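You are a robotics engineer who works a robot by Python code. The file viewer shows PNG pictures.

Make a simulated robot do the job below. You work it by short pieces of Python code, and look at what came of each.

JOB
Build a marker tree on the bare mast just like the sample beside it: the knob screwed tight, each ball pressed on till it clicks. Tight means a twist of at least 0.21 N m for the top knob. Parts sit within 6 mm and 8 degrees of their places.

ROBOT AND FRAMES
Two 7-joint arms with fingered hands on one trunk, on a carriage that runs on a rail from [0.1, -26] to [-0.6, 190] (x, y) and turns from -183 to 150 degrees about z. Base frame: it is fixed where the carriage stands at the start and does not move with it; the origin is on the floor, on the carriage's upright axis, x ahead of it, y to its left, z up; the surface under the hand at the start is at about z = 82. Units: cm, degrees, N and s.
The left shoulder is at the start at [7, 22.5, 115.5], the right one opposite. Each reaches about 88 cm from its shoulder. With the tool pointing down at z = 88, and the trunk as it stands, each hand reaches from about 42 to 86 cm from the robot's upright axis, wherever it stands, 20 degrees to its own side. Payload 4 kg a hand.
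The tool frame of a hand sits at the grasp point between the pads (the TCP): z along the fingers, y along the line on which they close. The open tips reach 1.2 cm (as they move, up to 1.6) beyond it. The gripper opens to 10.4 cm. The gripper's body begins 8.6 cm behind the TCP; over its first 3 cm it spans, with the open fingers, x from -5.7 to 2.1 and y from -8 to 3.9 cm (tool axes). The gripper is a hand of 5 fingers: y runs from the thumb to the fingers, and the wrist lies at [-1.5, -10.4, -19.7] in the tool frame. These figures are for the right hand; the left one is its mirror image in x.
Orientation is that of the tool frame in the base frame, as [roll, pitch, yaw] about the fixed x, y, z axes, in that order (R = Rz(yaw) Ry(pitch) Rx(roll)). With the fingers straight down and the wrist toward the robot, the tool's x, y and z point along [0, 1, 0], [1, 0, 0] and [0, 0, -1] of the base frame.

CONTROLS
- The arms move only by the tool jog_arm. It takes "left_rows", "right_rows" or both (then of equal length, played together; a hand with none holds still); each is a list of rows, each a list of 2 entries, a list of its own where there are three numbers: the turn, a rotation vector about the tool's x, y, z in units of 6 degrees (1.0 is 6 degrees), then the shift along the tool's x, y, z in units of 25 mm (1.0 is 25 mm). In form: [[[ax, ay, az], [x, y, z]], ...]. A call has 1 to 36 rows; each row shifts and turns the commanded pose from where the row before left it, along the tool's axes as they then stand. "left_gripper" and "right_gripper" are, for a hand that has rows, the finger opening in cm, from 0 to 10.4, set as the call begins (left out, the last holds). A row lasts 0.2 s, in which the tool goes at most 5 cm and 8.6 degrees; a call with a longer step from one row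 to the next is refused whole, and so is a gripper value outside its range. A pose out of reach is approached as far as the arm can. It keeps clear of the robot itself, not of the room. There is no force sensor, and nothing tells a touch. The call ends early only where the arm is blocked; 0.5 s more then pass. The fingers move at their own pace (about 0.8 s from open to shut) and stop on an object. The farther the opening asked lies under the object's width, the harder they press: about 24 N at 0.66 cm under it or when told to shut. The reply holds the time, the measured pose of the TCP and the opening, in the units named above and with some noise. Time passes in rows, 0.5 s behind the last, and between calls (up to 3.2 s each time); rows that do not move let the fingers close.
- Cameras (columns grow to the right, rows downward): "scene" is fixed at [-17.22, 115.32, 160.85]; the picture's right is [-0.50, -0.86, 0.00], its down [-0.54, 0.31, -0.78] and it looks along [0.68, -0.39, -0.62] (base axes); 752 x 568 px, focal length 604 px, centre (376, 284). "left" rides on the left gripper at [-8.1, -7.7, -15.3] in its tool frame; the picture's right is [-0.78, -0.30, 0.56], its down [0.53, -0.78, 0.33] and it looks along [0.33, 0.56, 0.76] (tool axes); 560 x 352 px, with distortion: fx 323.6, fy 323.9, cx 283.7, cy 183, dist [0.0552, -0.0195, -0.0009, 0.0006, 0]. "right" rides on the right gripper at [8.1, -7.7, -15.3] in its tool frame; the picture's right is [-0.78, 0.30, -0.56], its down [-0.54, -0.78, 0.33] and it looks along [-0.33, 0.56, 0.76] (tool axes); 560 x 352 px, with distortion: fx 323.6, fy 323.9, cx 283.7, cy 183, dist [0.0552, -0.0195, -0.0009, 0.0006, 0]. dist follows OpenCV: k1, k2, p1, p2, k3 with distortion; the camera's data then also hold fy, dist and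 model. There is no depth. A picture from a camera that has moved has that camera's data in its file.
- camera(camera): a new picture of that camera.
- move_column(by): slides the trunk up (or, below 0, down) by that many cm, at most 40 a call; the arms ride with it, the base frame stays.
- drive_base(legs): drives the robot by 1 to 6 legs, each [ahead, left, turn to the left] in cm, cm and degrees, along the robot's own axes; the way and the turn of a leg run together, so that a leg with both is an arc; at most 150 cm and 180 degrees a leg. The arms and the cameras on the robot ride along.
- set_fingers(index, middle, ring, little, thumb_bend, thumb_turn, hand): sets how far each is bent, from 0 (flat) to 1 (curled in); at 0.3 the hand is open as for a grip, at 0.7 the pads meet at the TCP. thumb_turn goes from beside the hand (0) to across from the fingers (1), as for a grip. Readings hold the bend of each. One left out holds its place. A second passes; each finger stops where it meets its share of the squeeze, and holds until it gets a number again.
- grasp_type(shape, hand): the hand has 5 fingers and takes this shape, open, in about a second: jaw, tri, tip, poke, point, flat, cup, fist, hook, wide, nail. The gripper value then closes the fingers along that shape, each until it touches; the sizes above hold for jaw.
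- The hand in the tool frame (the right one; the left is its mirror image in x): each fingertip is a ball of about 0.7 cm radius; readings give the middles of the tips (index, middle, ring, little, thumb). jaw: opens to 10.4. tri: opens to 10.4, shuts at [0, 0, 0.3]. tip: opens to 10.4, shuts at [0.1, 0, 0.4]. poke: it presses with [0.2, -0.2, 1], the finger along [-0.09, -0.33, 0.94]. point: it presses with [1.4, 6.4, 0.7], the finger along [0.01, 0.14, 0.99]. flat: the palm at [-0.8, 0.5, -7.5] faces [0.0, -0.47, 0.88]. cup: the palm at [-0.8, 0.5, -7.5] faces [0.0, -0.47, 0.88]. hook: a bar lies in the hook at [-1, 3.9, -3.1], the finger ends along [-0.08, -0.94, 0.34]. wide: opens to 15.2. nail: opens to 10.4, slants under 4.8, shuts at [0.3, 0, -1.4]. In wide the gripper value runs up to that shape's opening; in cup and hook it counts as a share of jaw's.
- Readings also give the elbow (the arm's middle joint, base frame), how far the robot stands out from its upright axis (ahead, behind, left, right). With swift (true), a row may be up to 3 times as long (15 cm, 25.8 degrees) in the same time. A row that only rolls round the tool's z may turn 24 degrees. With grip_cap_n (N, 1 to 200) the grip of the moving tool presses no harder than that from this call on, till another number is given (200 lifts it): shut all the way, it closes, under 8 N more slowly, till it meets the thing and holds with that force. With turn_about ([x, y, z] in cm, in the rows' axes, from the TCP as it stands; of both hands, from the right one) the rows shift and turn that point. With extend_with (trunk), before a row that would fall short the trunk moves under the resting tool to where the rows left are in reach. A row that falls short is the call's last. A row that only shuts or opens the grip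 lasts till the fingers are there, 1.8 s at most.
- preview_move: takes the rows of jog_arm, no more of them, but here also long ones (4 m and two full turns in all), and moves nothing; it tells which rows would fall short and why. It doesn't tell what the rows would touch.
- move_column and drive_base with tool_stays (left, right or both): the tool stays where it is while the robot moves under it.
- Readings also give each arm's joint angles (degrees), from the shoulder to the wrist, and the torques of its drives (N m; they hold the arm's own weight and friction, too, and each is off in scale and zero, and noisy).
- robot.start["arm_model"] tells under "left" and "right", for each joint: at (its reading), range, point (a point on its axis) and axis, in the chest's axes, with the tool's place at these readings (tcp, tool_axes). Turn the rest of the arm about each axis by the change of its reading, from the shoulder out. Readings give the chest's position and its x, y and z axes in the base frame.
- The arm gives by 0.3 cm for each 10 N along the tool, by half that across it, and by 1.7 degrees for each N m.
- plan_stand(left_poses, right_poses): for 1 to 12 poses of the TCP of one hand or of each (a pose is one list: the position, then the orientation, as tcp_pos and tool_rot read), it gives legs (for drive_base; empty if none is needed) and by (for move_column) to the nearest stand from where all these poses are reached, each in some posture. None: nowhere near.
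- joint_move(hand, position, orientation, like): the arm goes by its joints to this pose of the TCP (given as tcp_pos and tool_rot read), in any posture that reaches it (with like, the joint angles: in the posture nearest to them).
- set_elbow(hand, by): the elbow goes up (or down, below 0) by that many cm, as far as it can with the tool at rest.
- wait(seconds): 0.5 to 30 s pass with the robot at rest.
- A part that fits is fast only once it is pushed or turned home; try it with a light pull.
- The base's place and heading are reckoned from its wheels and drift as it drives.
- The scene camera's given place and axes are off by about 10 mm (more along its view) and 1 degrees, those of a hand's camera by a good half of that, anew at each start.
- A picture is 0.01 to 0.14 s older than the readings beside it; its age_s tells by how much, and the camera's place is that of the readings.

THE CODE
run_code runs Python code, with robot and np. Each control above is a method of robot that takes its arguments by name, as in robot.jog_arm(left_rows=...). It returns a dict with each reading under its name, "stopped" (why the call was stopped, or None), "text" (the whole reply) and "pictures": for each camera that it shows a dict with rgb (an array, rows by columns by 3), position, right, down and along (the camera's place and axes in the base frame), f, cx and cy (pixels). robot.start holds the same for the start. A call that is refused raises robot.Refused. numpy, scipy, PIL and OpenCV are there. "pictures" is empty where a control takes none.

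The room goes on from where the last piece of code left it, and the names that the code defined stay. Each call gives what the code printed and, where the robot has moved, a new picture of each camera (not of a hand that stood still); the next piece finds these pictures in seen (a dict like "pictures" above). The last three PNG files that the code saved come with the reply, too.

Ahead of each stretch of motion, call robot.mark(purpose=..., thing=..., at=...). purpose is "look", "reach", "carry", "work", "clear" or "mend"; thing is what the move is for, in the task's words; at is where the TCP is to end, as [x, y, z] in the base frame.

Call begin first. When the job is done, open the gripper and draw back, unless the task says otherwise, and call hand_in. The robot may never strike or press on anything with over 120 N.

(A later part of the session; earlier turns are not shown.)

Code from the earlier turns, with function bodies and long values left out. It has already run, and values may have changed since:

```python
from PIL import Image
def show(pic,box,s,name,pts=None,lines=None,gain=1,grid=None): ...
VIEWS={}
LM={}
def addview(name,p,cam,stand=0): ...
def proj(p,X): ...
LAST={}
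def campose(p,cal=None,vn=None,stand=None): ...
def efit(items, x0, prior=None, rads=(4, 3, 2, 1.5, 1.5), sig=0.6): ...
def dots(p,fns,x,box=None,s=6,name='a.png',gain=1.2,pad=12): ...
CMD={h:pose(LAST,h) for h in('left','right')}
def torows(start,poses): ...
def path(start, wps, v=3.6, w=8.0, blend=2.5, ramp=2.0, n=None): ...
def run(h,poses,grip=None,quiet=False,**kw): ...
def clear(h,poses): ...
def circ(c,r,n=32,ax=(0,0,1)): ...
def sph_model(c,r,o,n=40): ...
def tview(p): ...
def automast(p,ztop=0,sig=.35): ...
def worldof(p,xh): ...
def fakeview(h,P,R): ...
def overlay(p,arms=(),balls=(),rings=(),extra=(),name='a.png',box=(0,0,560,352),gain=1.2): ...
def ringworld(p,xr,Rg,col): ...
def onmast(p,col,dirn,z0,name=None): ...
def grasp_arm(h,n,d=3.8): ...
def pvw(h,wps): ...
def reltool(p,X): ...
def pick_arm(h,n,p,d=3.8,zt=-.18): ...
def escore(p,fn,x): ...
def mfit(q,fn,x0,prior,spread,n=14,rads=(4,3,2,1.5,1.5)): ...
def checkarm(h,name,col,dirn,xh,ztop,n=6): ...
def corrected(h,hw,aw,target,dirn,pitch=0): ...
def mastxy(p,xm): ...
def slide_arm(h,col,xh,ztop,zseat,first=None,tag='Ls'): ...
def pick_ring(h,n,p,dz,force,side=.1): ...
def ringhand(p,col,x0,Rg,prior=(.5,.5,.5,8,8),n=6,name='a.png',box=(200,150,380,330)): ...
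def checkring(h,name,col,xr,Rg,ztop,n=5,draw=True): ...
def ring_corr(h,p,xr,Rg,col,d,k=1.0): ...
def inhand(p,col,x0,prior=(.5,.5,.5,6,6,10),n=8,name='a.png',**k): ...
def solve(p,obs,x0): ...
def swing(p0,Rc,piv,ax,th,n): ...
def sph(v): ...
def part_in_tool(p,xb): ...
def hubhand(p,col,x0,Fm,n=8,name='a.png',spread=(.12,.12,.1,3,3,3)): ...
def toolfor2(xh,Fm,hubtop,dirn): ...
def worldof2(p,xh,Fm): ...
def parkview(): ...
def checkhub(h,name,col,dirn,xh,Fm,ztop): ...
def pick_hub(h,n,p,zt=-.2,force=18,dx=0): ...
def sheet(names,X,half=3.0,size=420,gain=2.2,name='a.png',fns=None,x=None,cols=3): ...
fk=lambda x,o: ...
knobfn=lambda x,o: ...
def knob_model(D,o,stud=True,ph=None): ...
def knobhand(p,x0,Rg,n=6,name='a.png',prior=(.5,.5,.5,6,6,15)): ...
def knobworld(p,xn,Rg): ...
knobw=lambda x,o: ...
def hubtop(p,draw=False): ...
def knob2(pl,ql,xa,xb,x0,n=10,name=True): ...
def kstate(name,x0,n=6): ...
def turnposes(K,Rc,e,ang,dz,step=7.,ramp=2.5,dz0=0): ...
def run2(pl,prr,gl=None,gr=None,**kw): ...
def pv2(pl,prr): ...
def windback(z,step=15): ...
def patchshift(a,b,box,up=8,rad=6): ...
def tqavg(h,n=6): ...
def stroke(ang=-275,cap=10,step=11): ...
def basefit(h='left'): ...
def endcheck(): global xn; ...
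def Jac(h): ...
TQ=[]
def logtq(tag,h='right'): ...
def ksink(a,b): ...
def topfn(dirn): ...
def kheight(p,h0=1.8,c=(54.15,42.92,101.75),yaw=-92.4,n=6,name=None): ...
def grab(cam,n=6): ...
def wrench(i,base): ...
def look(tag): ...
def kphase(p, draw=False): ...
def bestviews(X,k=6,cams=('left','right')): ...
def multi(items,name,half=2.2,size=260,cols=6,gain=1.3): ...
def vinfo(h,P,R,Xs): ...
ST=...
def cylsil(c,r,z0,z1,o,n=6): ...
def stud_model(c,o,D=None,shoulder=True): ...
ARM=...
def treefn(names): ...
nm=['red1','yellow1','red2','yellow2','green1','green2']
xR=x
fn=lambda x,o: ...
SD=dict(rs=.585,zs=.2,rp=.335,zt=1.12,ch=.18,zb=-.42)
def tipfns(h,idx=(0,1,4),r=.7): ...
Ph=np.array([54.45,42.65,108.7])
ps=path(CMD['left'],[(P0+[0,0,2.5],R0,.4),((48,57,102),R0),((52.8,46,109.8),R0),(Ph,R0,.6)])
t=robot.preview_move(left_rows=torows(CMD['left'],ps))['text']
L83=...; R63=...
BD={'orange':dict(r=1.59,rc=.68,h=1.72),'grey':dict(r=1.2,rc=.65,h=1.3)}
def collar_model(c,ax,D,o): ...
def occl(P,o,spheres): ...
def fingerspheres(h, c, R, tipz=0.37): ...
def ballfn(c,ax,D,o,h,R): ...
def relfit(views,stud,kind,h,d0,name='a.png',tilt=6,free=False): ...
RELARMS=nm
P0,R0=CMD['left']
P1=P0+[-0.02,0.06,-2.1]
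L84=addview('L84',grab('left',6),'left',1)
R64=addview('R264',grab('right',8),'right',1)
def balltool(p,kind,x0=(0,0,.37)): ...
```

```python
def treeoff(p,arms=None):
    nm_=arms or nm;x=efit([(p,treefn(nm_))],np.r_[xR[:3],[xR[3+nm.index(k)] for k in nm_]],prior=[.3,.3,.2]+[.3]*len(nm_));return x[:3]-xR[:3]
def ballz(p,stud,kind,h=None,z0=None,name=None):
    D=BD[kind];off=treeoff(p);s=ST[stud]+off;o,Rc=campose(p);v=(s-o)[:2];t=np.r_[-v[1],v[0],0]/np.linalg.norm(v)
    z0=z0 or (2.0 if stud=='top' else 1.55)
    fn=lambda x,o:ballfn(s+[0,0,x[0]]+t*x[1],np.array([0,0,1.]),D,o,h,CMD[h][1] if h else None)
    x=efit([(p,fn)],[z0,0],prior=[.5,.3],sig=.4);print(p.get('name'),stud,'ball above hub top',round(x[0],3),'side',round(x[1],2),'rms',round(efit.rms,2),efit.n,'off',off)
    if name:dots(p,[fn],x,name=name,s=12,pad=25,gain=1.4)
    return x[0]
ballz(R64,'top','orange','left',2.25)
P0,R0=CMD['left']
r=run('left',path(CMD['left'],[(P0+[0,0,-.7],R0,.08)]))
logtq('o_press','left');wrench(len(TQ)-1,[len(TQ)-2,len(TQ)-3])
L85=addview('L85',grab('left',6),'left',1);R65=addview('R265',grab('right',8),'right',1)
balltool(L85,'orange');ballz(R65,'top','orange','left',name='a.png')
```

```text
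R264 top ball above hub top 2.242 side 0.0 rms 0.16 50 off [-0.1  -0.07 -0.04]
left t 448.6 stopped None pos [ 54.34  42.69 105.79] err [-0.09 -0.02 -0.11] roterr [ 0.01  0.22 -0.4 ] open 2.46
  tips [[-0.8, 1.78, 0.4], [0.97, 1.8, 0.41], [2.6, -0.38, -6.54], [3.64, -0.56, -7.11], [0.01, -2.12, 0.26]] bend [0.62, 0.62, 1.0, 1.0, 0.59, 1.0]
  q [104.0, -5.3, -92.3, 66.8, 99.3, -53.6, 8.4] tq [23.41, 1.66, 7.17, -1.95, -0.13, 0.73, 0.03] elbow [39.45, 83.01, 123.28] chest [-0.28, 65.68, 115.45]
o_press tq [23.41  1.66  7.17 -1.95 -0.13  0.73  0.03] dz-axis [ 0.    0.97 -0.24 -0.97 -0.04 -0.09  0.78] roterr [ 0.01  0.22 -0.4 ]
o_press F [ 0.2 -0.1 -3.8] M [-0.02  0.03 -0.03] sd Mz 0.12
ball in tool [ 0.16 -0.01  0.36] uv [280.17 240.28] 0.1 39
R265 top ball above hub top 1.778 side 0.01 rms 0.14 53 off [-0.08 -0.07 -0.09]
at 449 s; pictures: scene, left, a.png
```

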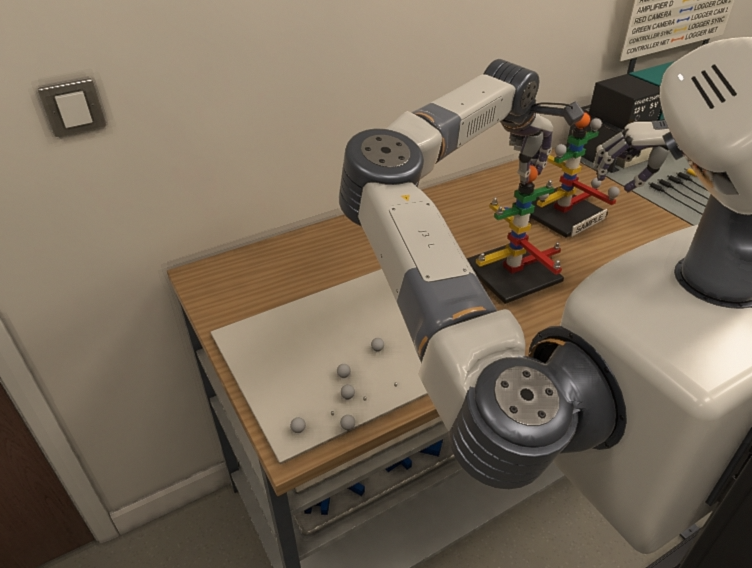

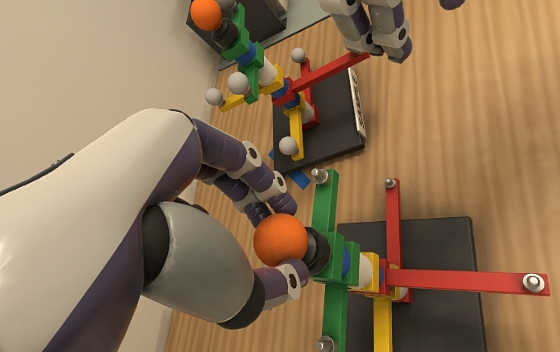

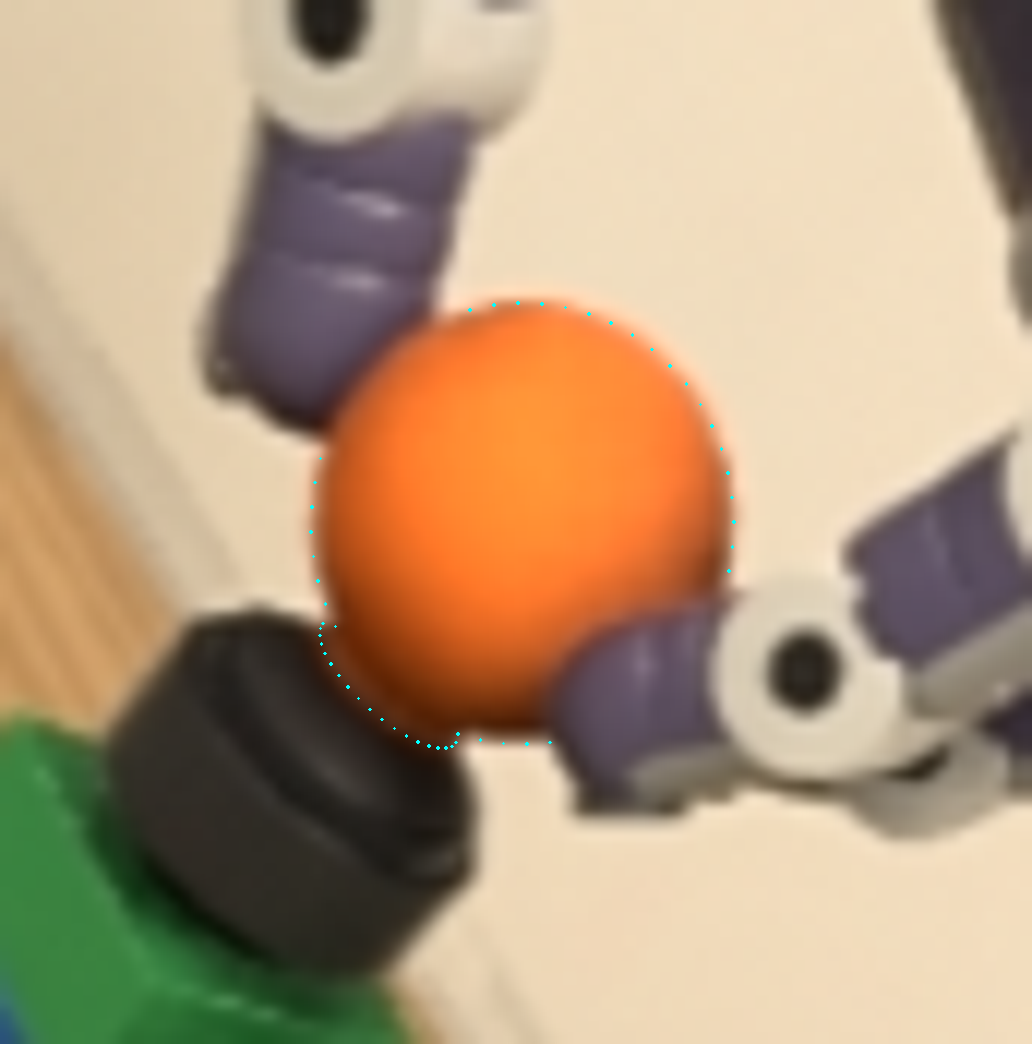

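```python
print(LM['s_orange'],LM['s_gL'],LM['s_gR'],LM['s_rF'],LM['s_yL'])
b=bestviews(LM['s_orange']);print([(round(a[0]),)+a[1:] for a in b[:24]])
multi([('so',v,LM['s_orange']-[0,0,1.5]) for v in ['L83','L84','L85']]+[('mine','R265',np.array([54.35,42.8,104.2]))],'a.png',half=3.6,size=520,cols=2,gain=1.8)
```

```text
[ 66.33  17.71 105.85] [ 65.68  23.17 100.53] [ 67.12  12.16 103.33] [54.93 16.26 93.45] [65.31 26.13 90.62]
[(32, 'R0', 47, 6), (36, 'R19', 26, -14), (36, 'R16', 26, -14), (36, 'R11', 26, -14), (36, 'R18', 26, -14), (36, 'R14', 26, -14), (36, 'R13', 26, -14), (36, 'R17', 26, -14), (36, 'R12', 26, -14), (36, 'R15', 26, -14), (36, 'RPn74', 23, -10), (37, 'RP1', 23, -10), (37, 'RPn118', 23, -10), (37, 'RPn97', 23, -10), (37, 'RPn117', 23, -10), (37, 'RPn110', 23, -10), (37, 'RPn132', 23, -10), (37, 'RPn113', 23, -10), (37, 'RPn139', 23, -10), (37, 'RPn130', 23, -10), (37, 'RPn104', 23, -10), (37, 'RPn83', 23, -10), (37, 'RK', 23, -10), (37, 'RPn134', 23, -10)]
at 449 s; pictures: a.png
```

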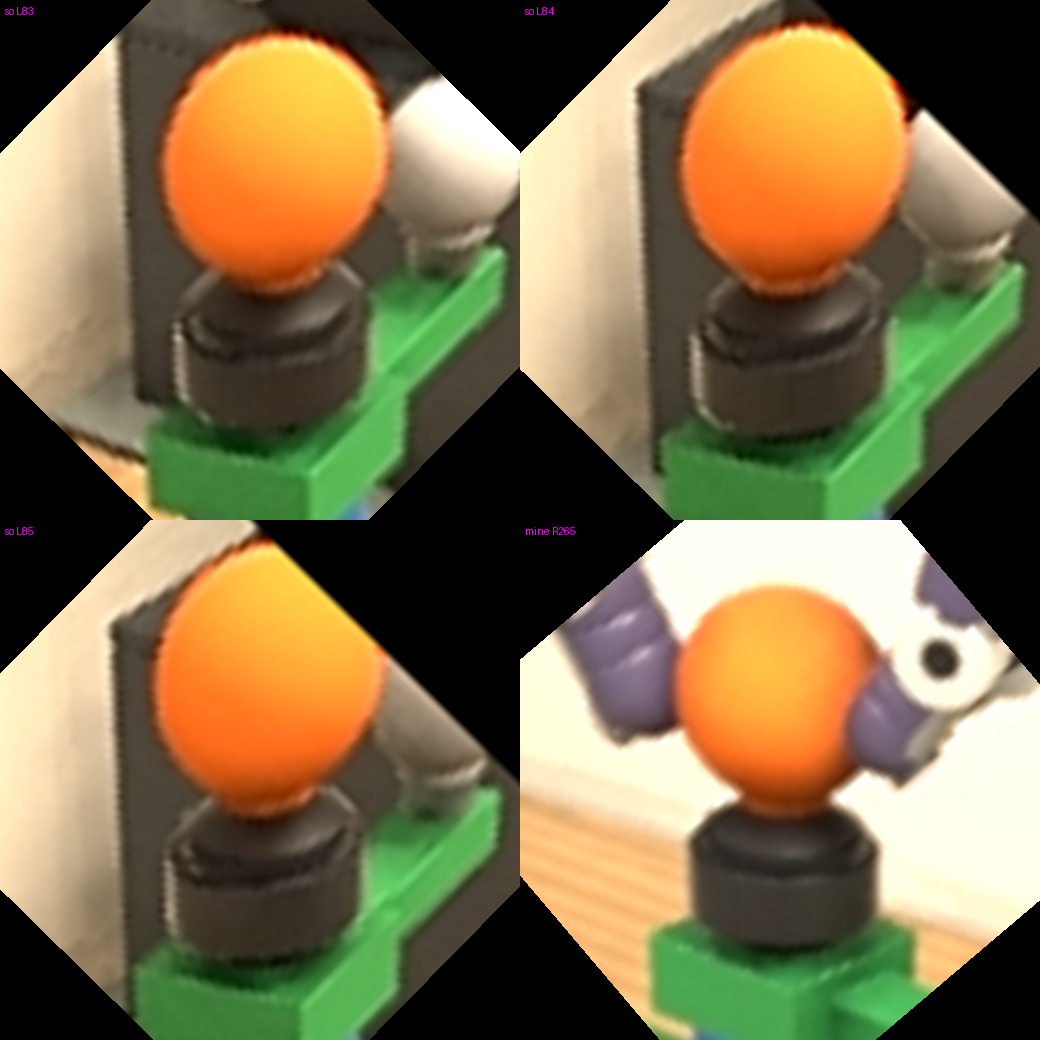

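```python
def samplefit(p,name=None):
    def fn(x,o):
        t=treefn(nm)(np.r_[x[:3],[x[3]]*6],o);out=[t]
        for k,n in enumerate(['top']+nm):
            if n=='top':c=np.r_[x[:2],103.85+x[2]+x[4]];D=BD['orange']
            else:
                a=np.radians(ARM[n][1]+x[3]);c=np.array([x[0]+ARM[n][3]*np.cos(a),x[1]+ARM[n][3]*np.sin(a),ARM[n][2]+x[2]+x[5]]);D=BD['grey']
            out.append(ballfn(c,np.array([0,0,1.]),D,o,None,None))
        return tuple(np.concatenate([a[k] for a in out]) for k in range(3))
    x=mfit(p,fn,np.array([66.33,17.65,0,7,1.9,1.55]),[.4,.4,.3,2,.4,.4],[.1,.1,.1,.5,.1,.1],4);print(p['name'],x,efit.sd,round(efit.rms,2))
    if name:dots(p,[fn],x,name=name)
for v in ['R0','RPn118','RPn132','R19']:samplefit(VIEWS[v],'b.png' if v=='RPn118' else None)
samplefit(L83,'a.png')
```

```text
R0 [66.28 17.71  0.24  7.27  1.81  1.35] [0.02 0.01 0.03 0.06 0.03 0.02] 0.26
RPn118 [65.96 17.89  0.46  9.39  1.5   1.39] [0.07 0.01 0.06 0.2  0.06 0.03] 0.31
RPn132 [65.81 17.89  0.46  7.52  1.09  1.39] [0.06 0.01 0.05 0.16 0.05 0.03] 0.26
R19 [66.18 17.66  0.2   7.1   2.05  1.42] [0.05 0.02 0.05 0.09 0.06 0.03] 0.23
L83 [66.2  17.46  0.18  7.11  1.78  1.38] [0.02 0.03 0.03 0.06 0.02 0.02] 0.23
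at 449 s; pictures: b.png, a.png
```

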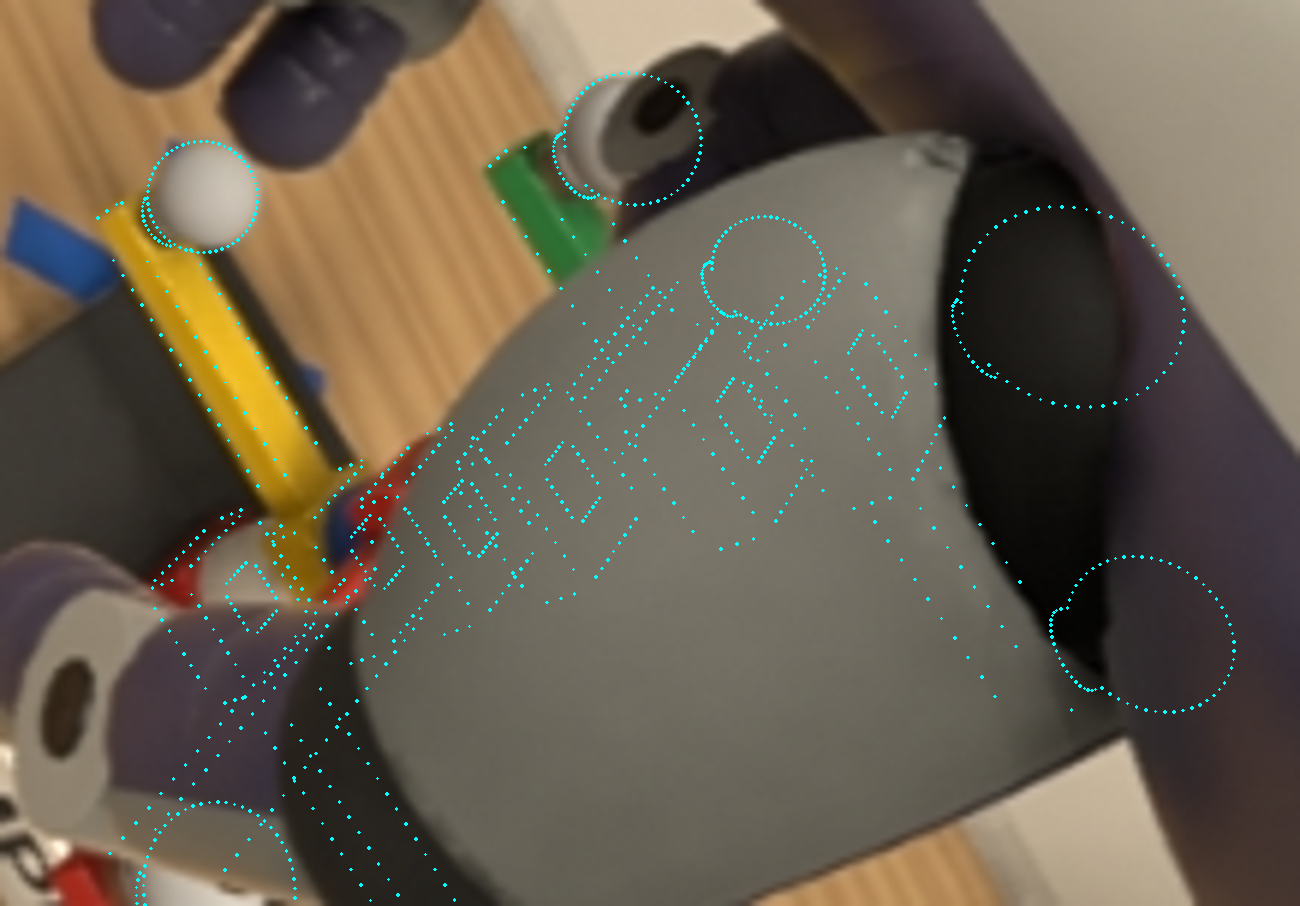

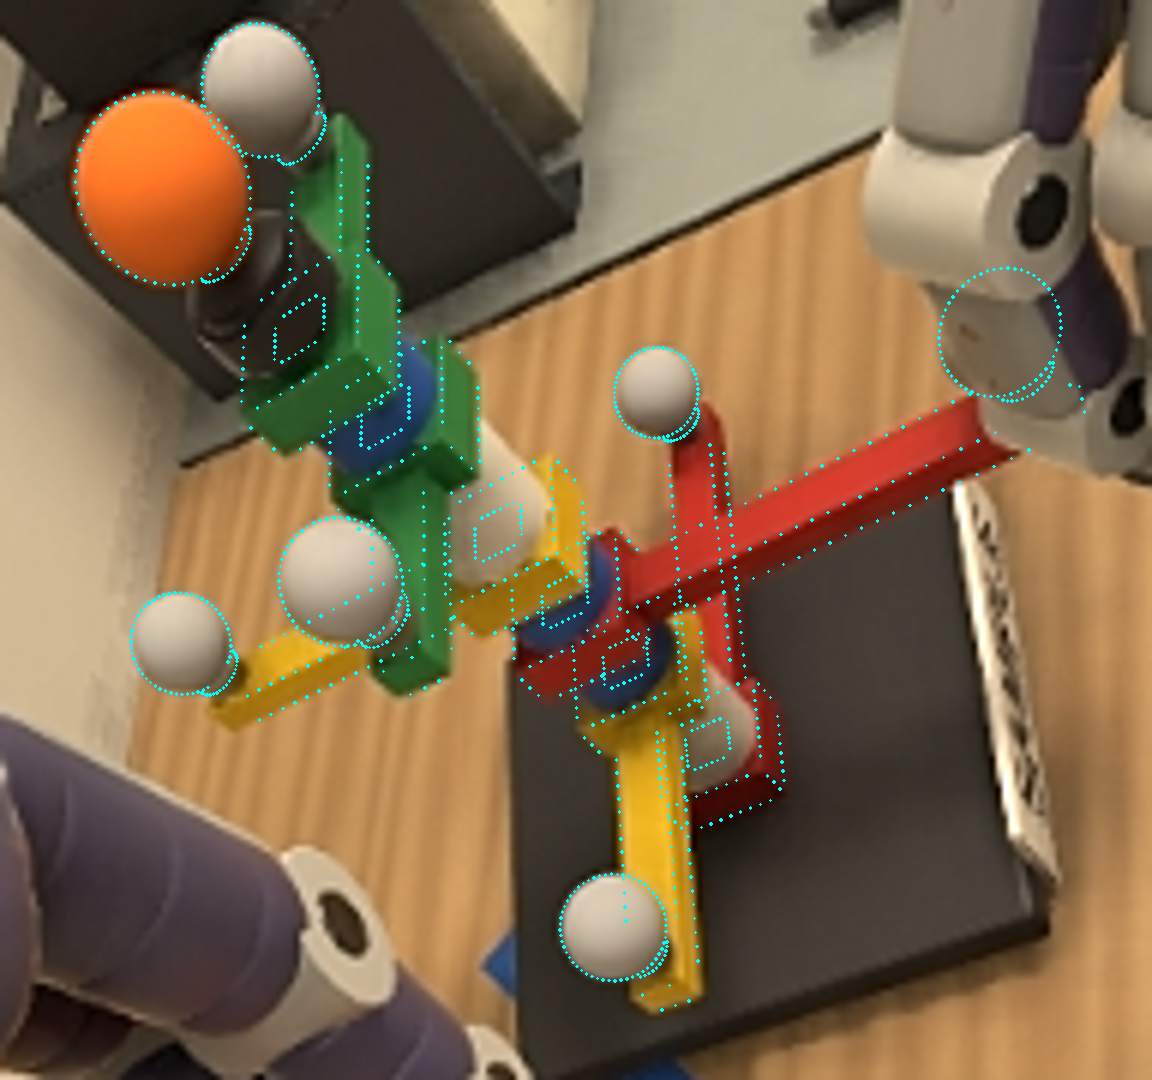

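```python
BD['grey'].update(h=1.2,rc=.66)
P0,R0=CMD['left']
r=run('left',path(CMD['left'],[(P0+[0,0,-.45],R0,.08)]))
logtq('o_press2','left');wrench(len(TQ)-1,[len(TQ)-3,len(TQ)-4])
L86=addview('L86',grab('left',6),'left',1);R66=addview('R266',grab('right',8),'right',1)
balltool(L86,'orange');ballz(R66,'top','orange','left',1.8,name='a.png')
```

```text
left t 449.7 stopped None pos [ 54.3   42.69 105.74] err [-0.13 -0.02  0.29] roterr [-0.17  0.14 -0.3 ] open 2.45
  tips [[-0.82, 1.74, 0.38], [0.89, 1.96, 0.49], [2.6, -0.38, -6.54], [3.64, -0.56, -7.11], [-0.04, -2.07, 0.18]] bend [0.62, 0.61, 1.0, 1.0, 0.59, 1.0]
  q [103.9, -5.2, -92.3, 67.1, 99.0, -53.3, 8.6] tq [19.39, 1.23, 4.28, -0.89, -0.17, -0.12, 0.03] elbow [39.32, 83.23, 123.42] chest [-0.31, 65.81, 115.42]
o_press2 tq [19.39  1.23  4.28 -0.89 -0.17 -0.12  0.03] dz-axis [ 0.    0.97 -0.24 -0.97 -0.04 -0.09  0.78] roterr [-0.17  0.14 -0.3 ]
o_press2 F [ -0.1   0.2 -11.6] M [-0.06  0.03  0.05] sd Mz 0.12
ball in tool [ 0.17 -0.    0.3 ] uv [279.31 240.06] 0.13 40
R266 top ball above hub top 1.773 side -0.01 rms 0.17 53 off [-0.01 -0.01 -0.09]
at 450 s; pictures: scene, a.png
```

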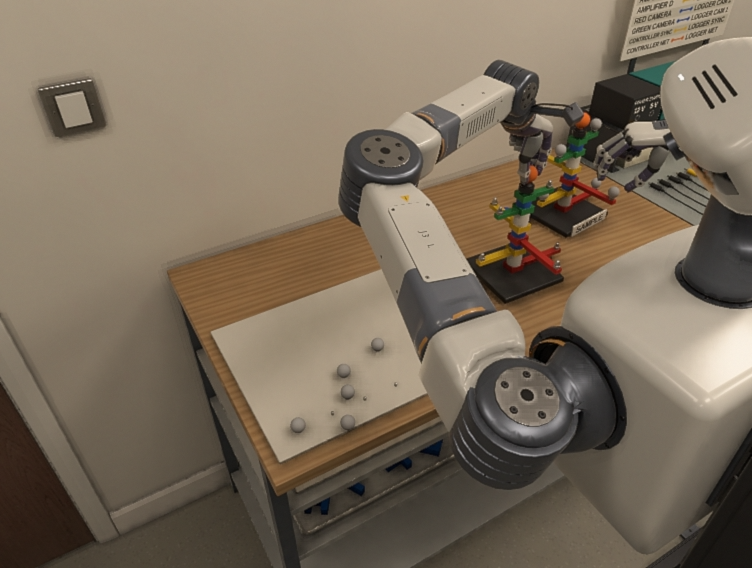

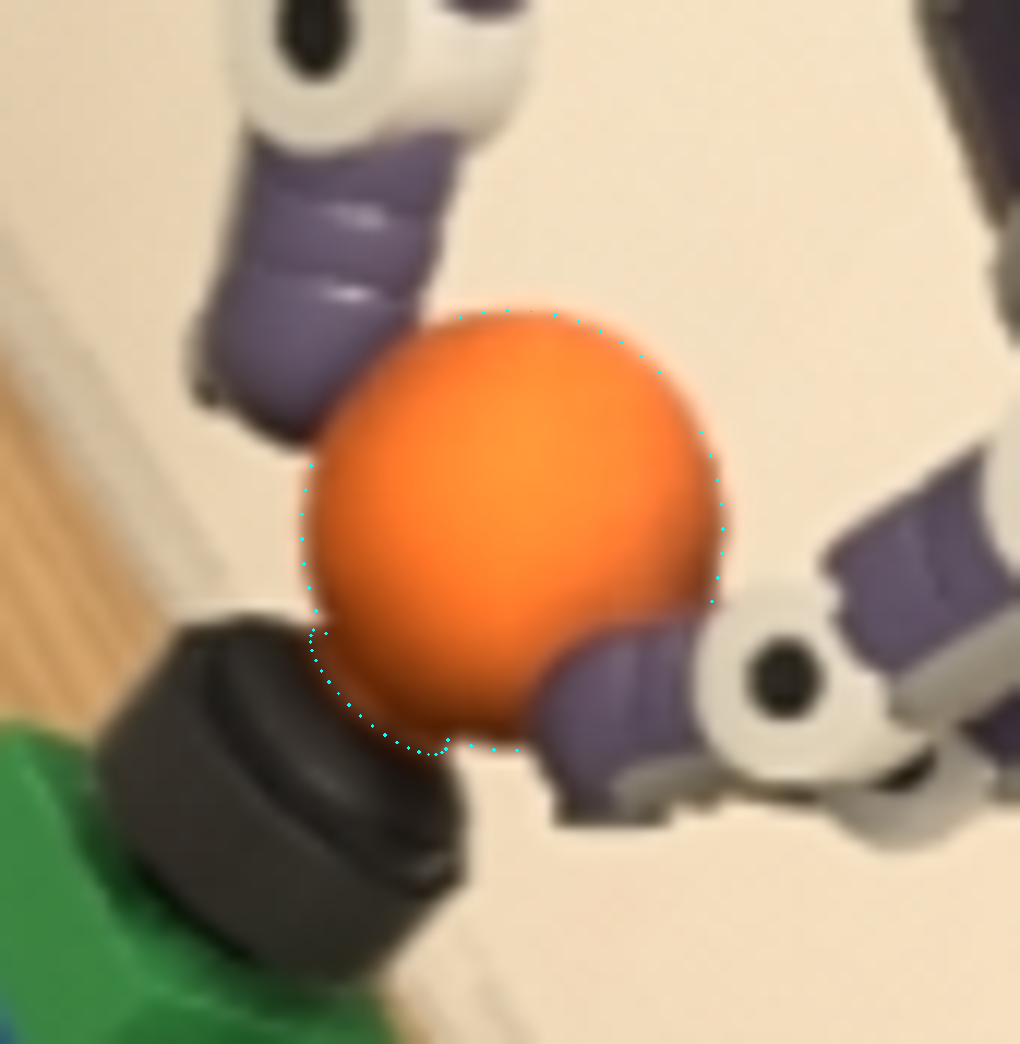

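```python
P0,R0=CMD['left']
r=run('left',path(CMD['left'],[(P0+[0,0,.9],R0,.12)]))
logtq('o_pull','left');wrench(len(TQ)-1,[len(TQ)-4,len(TQ)-5])
L87=addview('L87',grab('left',6),'left',1);R67=addview('R267',grab('right',8),'right',1)
balltool(L87,'orange');ballz(R67,'top','orange','left',1.85,name='a.png')
```

```text
left t 451.4 stopped None pos [ 54.29  42.75 106.34] err [-0.14  0.04 -0.01] roterr [ 0.05  0.13 -0.2 ] open 2.43
  tips [[-0.82, 1.74, 0.38], [0.89, 1.96, 0.49], [2.6, -0.38, -6.54], [3.64, -0.56, -7.11], [0.13, -1.96, 0.27]] bend [0.62, 0.61, 1.0, 1.0, 0.59, 1.0]
  q [104.2, -5.3, -91.8, 66.7, 99.3, -54.1, 8.3] tq [25.12, 1.65, 8.23, -1.93, -0.15, 1.09, 0.04] elbow [39.26, 83.27, 123.61] chest [-0.24, 65.68, 115.37]
o_pull tq [25.12  1.65  8.23 -1.93 -0.15  1.09  0.04] dz-axis [-0.    0.97 -0.24 -0.97 -0.05 -0.09  0.78] roterr [ 0.05  0.13 -0.2 ]
o_pull F [-0.2 -0.3 -0.7] M [ 0.01 -0.02 -0.03] sd Mz 0.12
ball in tool [ 0.19 -0.02  0.33] uv [279.43 240.51] 0.18 39
R267 top ball above hub top 2.213 side -0.01 rms 0.2 50 off [ 0.06 -0.11 -0.08]
at 451 s; pictures: scene, left, a.png
```

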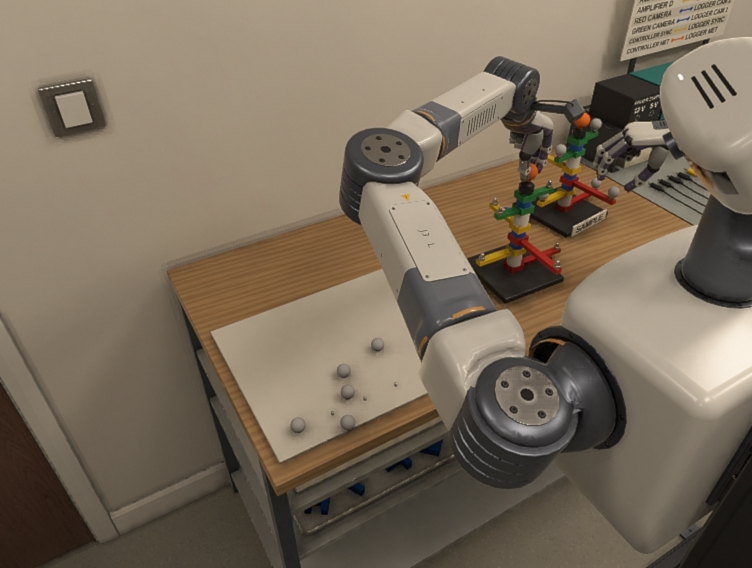

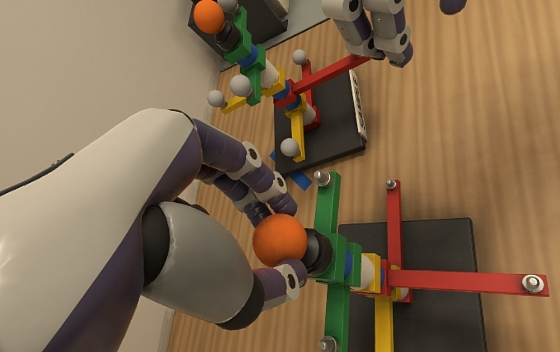

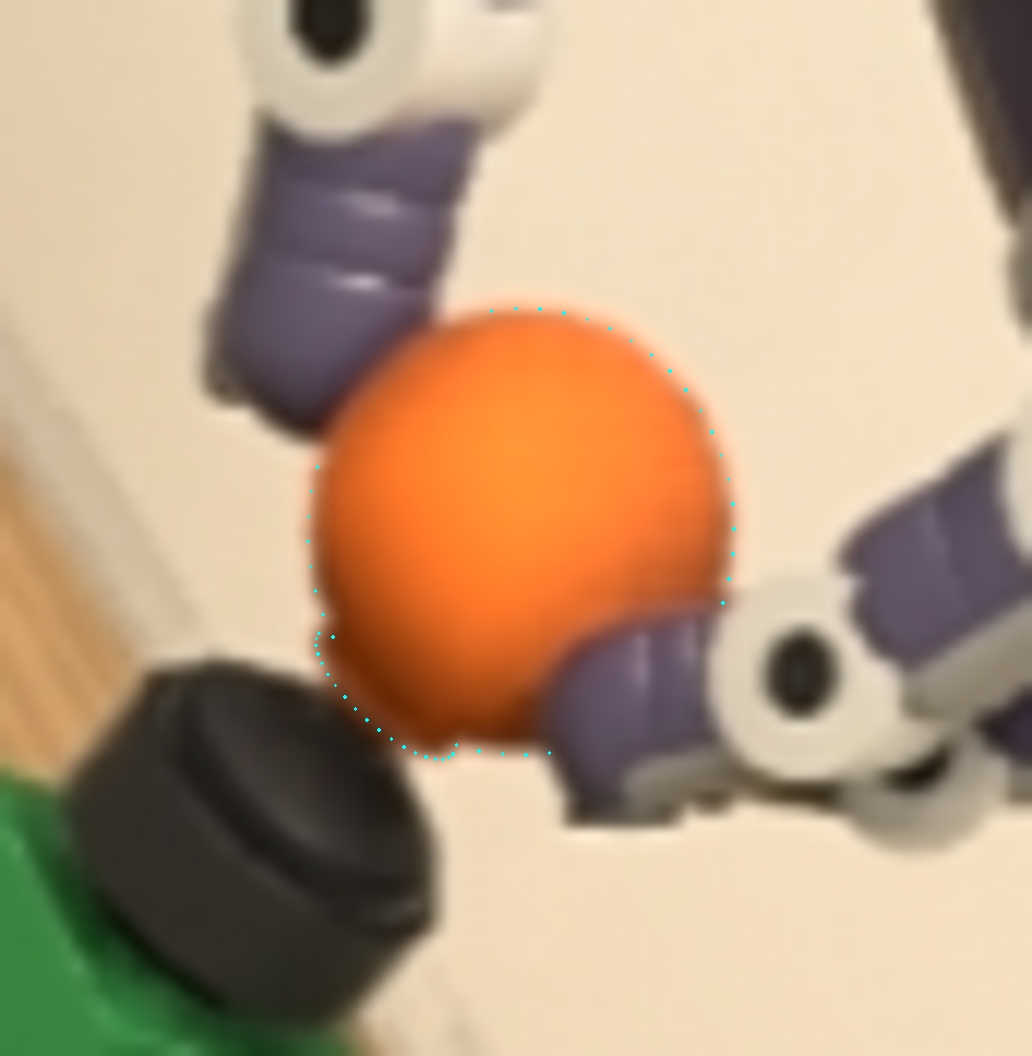

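```python
P0,R0=CMD['left']
robot.mark(purpose='work',thing='orange ball',at=[54.4,42.7,105.7])
ps=path(CMD['left'],[(P0+[0,0,.9],R0,.2)])
ps+=path(ps[-1],[(P0+[0,0,-.3],R0,.15),(P0+[0,0,-1.55],R0,.08)])
r=run('left',ps,grip=1.6,grip_cap_n=24)
logtq('o_press3','left');wrench(len(TQ)-1,[len(TQ)-2,len(TQ)-5,len(TQ)-6])
L88=addview('L88',grab('left',6),'left',1);R68=addview('R268',grab('right',8),'right',1)
balltool(L88,'orange');ballz(R68,'top','orange','left',1.8,name='a.png')
```

```text
left t 454.3 stopped None pos [ 54.28  42.67 105.71] err [-0.15 -0.04  0.91] roterr [-0.45 -0.21 -0.2 ] open 2.23
  tips [[-0.95, 1.65, 0.42], [0.9, 1.78, 0.36], [2.6, -0.38, -6.54], [3.64, -0.56, -7.11], [-0.04, -2.04, 0.25]] bend [0.63, 0.62, 1.0, 1.0, 0.59, 1.0]
  q [103.3, -5.1, -91.8, 67.4, 97.8, -53.3, 9.0] tq [14.66, -0.08, 0.75, -0.34, 0.15, -1.57, -0.05] elbow [39.6, 83.37, 123.22] chest [-0.41, 65.85, 115.43]
o_press3 tq [14.66 -0.08  0.75 -0.34  0.15 -1.57 -0.05] dz-axis [ 0.    0.97 -0.23 -0.97 -0.04 -0.1   0.77] roterr [-0.45 -0.21 -0.2 ]
o_press3 F [ -0.8   1.2 -20.5] M [-0.03  0.12  0.04] sd Mz 0.12
ball in tool [0.22 0.   0.23] uv [277.98 240.14] 0.15 39
R268 top ball above hub top 1.777 side 0.02 rms 0.17 52 off [ 0.05  0.   -0.1 ]
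at 454 s; pictures: scene, left, a.png
```

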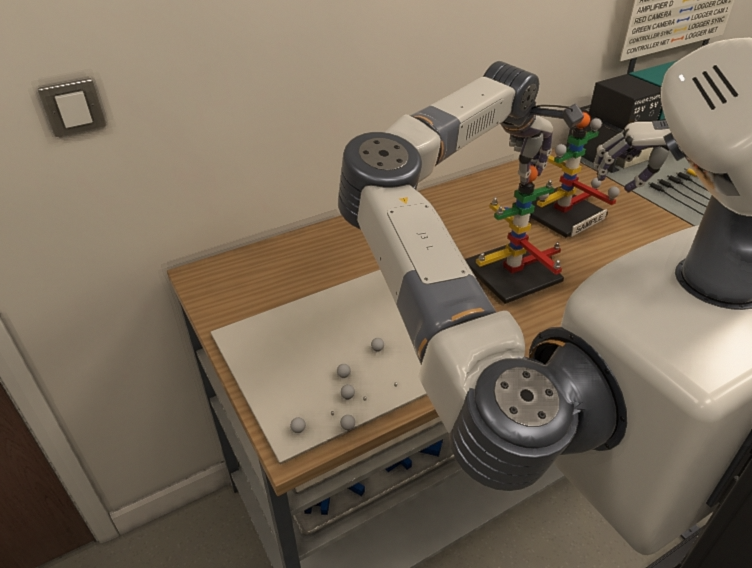

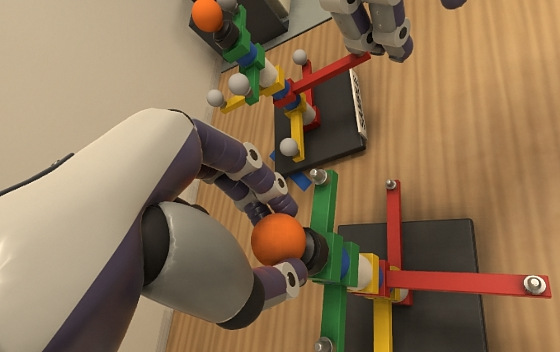

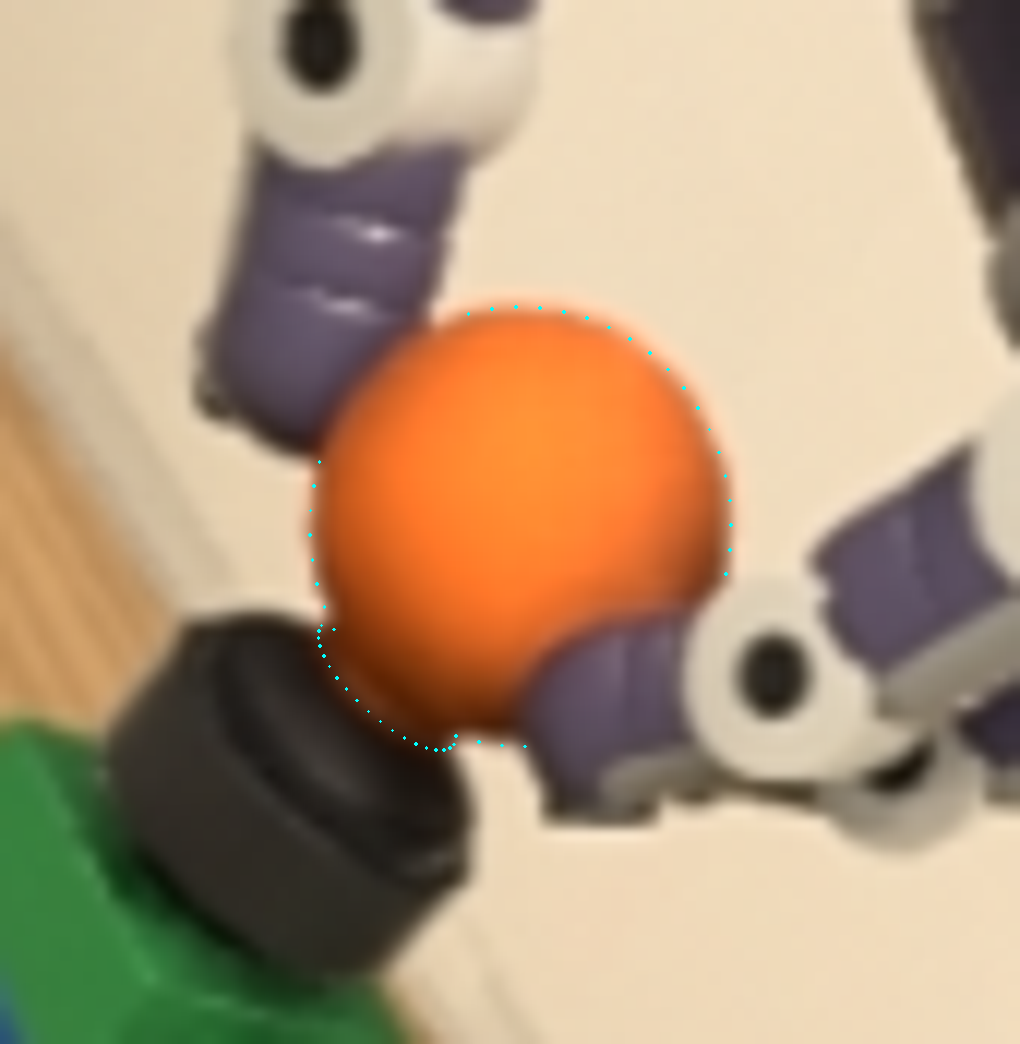

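```python
P0,R0=CMD['left']
r=run('left',path(CMD['left'],[(P0+[0,0,.4],R0,.1)]),grip_cap_n=4)
logtq('o_pull2','left');wrench(len(TQ)-1,[len(TQ)-3,len(TQ)-6,len(TQ)-7])
L89=addview('L89',grab('left',6),'left',1);R69=addview('R269',grab('right',8),'right',1)
balltool(L89,'orange');ballz(R69,'top','orange','left',1.8,name='a.png')
```

```text
left t 455.6 stopped None pos [ 54.18  42.71 105.46] err [-0.25  0.    0.26] roterr [-0.13  0.05 -0.4 ] open 2.52
  tips [[-0.88, 1.73, 0.36], [0.86, 1.9, 0.38], [2.58, -0.42, -6.56], [3.73, -0.66, -6.99], [-0.08, -2.05, 0.23]] bend [0.63, 0.61, 1.0, 1.0, 0.59, 1.0]
  q [103.1, -5.2, -91.8, 67.1, 98.0, -53.6, 8.6] tq [21.25, 1.55, 5.39, -1.7, -0.5, 0.09, 0.04] elbow [39.57, 83.17, 123.11] chest [-0.33, 65.83, 115.44]
o_pull2 tq [21.25  1.55  5.39 -1.7  -0.5   0.09  0.04] dz-axis [ 0.    0.97 -0.23 -0.97 -0.04 -0.09  0.78] roterr [-0.13  0.05 -0.4 ]
o_pull2 F [ 0.7  0.3 -8.1] M [ 0.02 -0.02  0.13] sd Mz 0.12
ball in tool [-0.5  -0.74 -0.79] uv [281.56 242.32] 0.34 28
R269 top ball above hub top 1.776 side 0.02 rms 0.13 51 off [ 0.03 -0.09 -0.08]
at 456 s; pictures: scene, left, a.png
```

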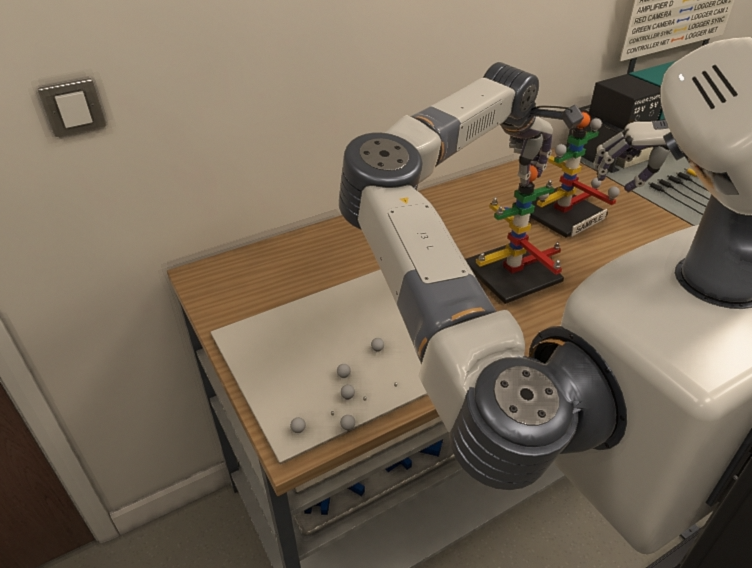

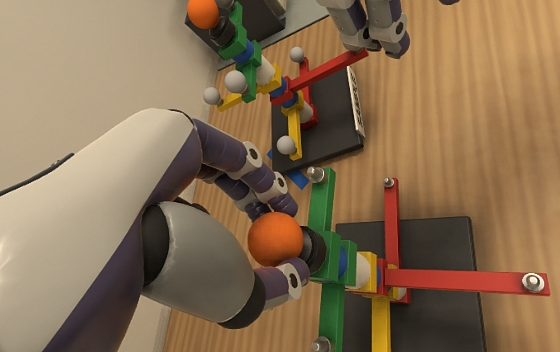

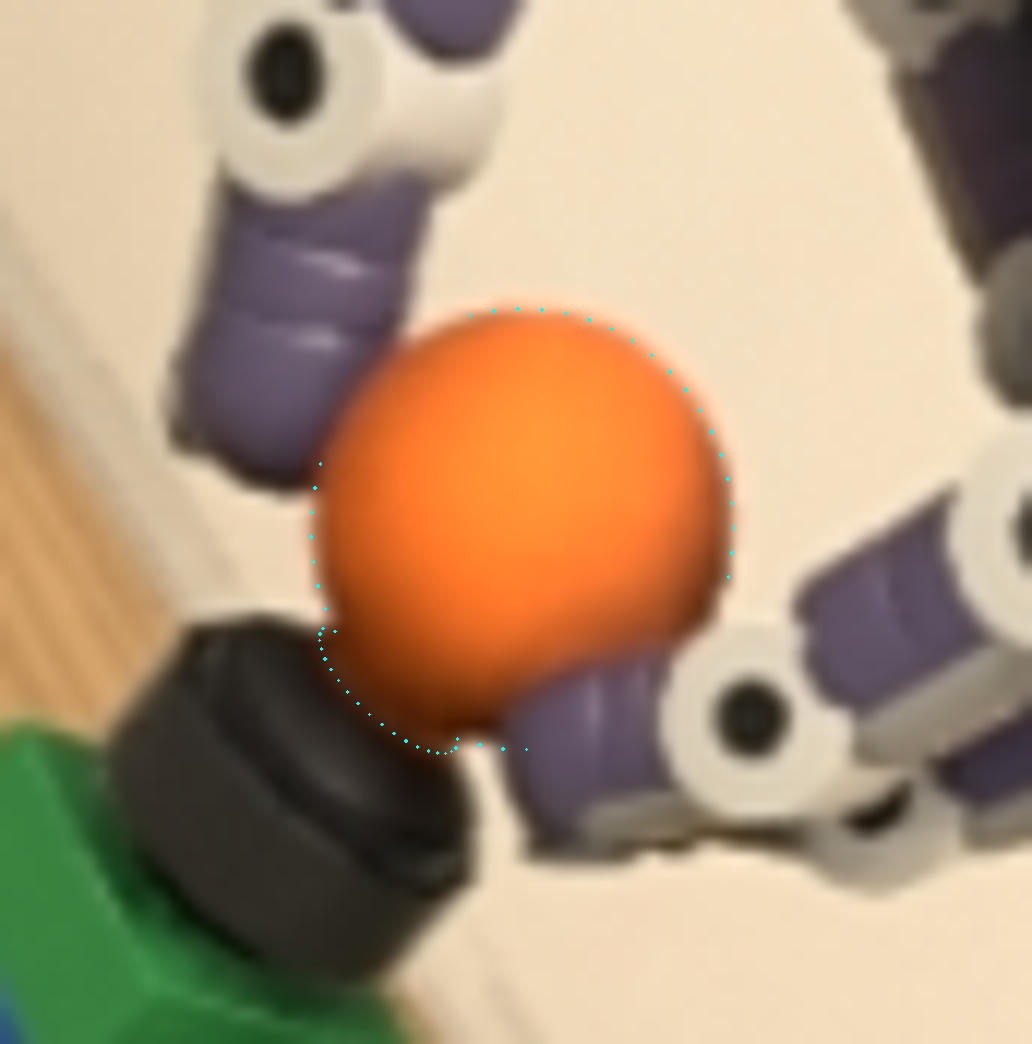

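```python
P0,R0=CMD['left']
r=run('left',path(CMD['left'],[(P0+[0,0,.6],R0,.1)]))
logtq('o_pull3','left');wrench(len(TQ)-1,[len(TQ)-4,len(TQ)-7,len(TQ)-8])
L90=addview('L90',grab('left',6),'left',1);R70=addview('R270',grab('right',8),'right',1)
balltool(L89,'orange',(.2,0,0));balltool(L90,'orange',(.2,0,0));ballz(R70,'top','orange','left',1.8,name='a.png')
```

```text
left t 456.6 stopped None pos [ 54.24  42.66 105.49] err [-0.19 -0.05 -0.31] roterr [ 0.15  0.4  -0.4 ] open 2.48
  tips [[-0.88, 1.73, 0.36], [0.86, 1.9, 0.38], [2.42, -0.53, -6.29], [3.7, -0.66, -6.83], [-0.12, -2.11, 0.29]] bend [0.63, 0.61, 1.0, 1.0, 0.6, 1.0]
  q [103.2, -5.3, -91.6, 67.0, 98.1, -54.1, 8.6] tq [27.72, 2.38, 9.41, -2.34, -0.44, 1.34, 0.05] elbow [39.29, 83.03, 123.04] chest [-0.18, 65.76, 115.4]
o_pull3 tq [27.72  2.38  9.41 -2.34 -0.44  1.34  0.05] dz-axis [-0.    0.97 -0.23 -0.97 -0.04 -0.09  0.78] roterr [ 0.15  0.4  -0.4 ]
o_pull3 F [-0.2  0.8  3.9] M [ 0.07 -0.1   0.04] sd Mz 0.12
ball in tool [ 0.2  -0.03 -0.11] uv [275.03 239.31] 0.15 47
ball in tool [ 0.21 -0.04 -0.01] uv [275.92 239.75] 0.13 41
R270 top ball above hub top 1.79 side 0.0 rms 0.18 52 off [ 0.11 -0.05 -0.05]
at 457 s; pictures: scene, a.png
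```

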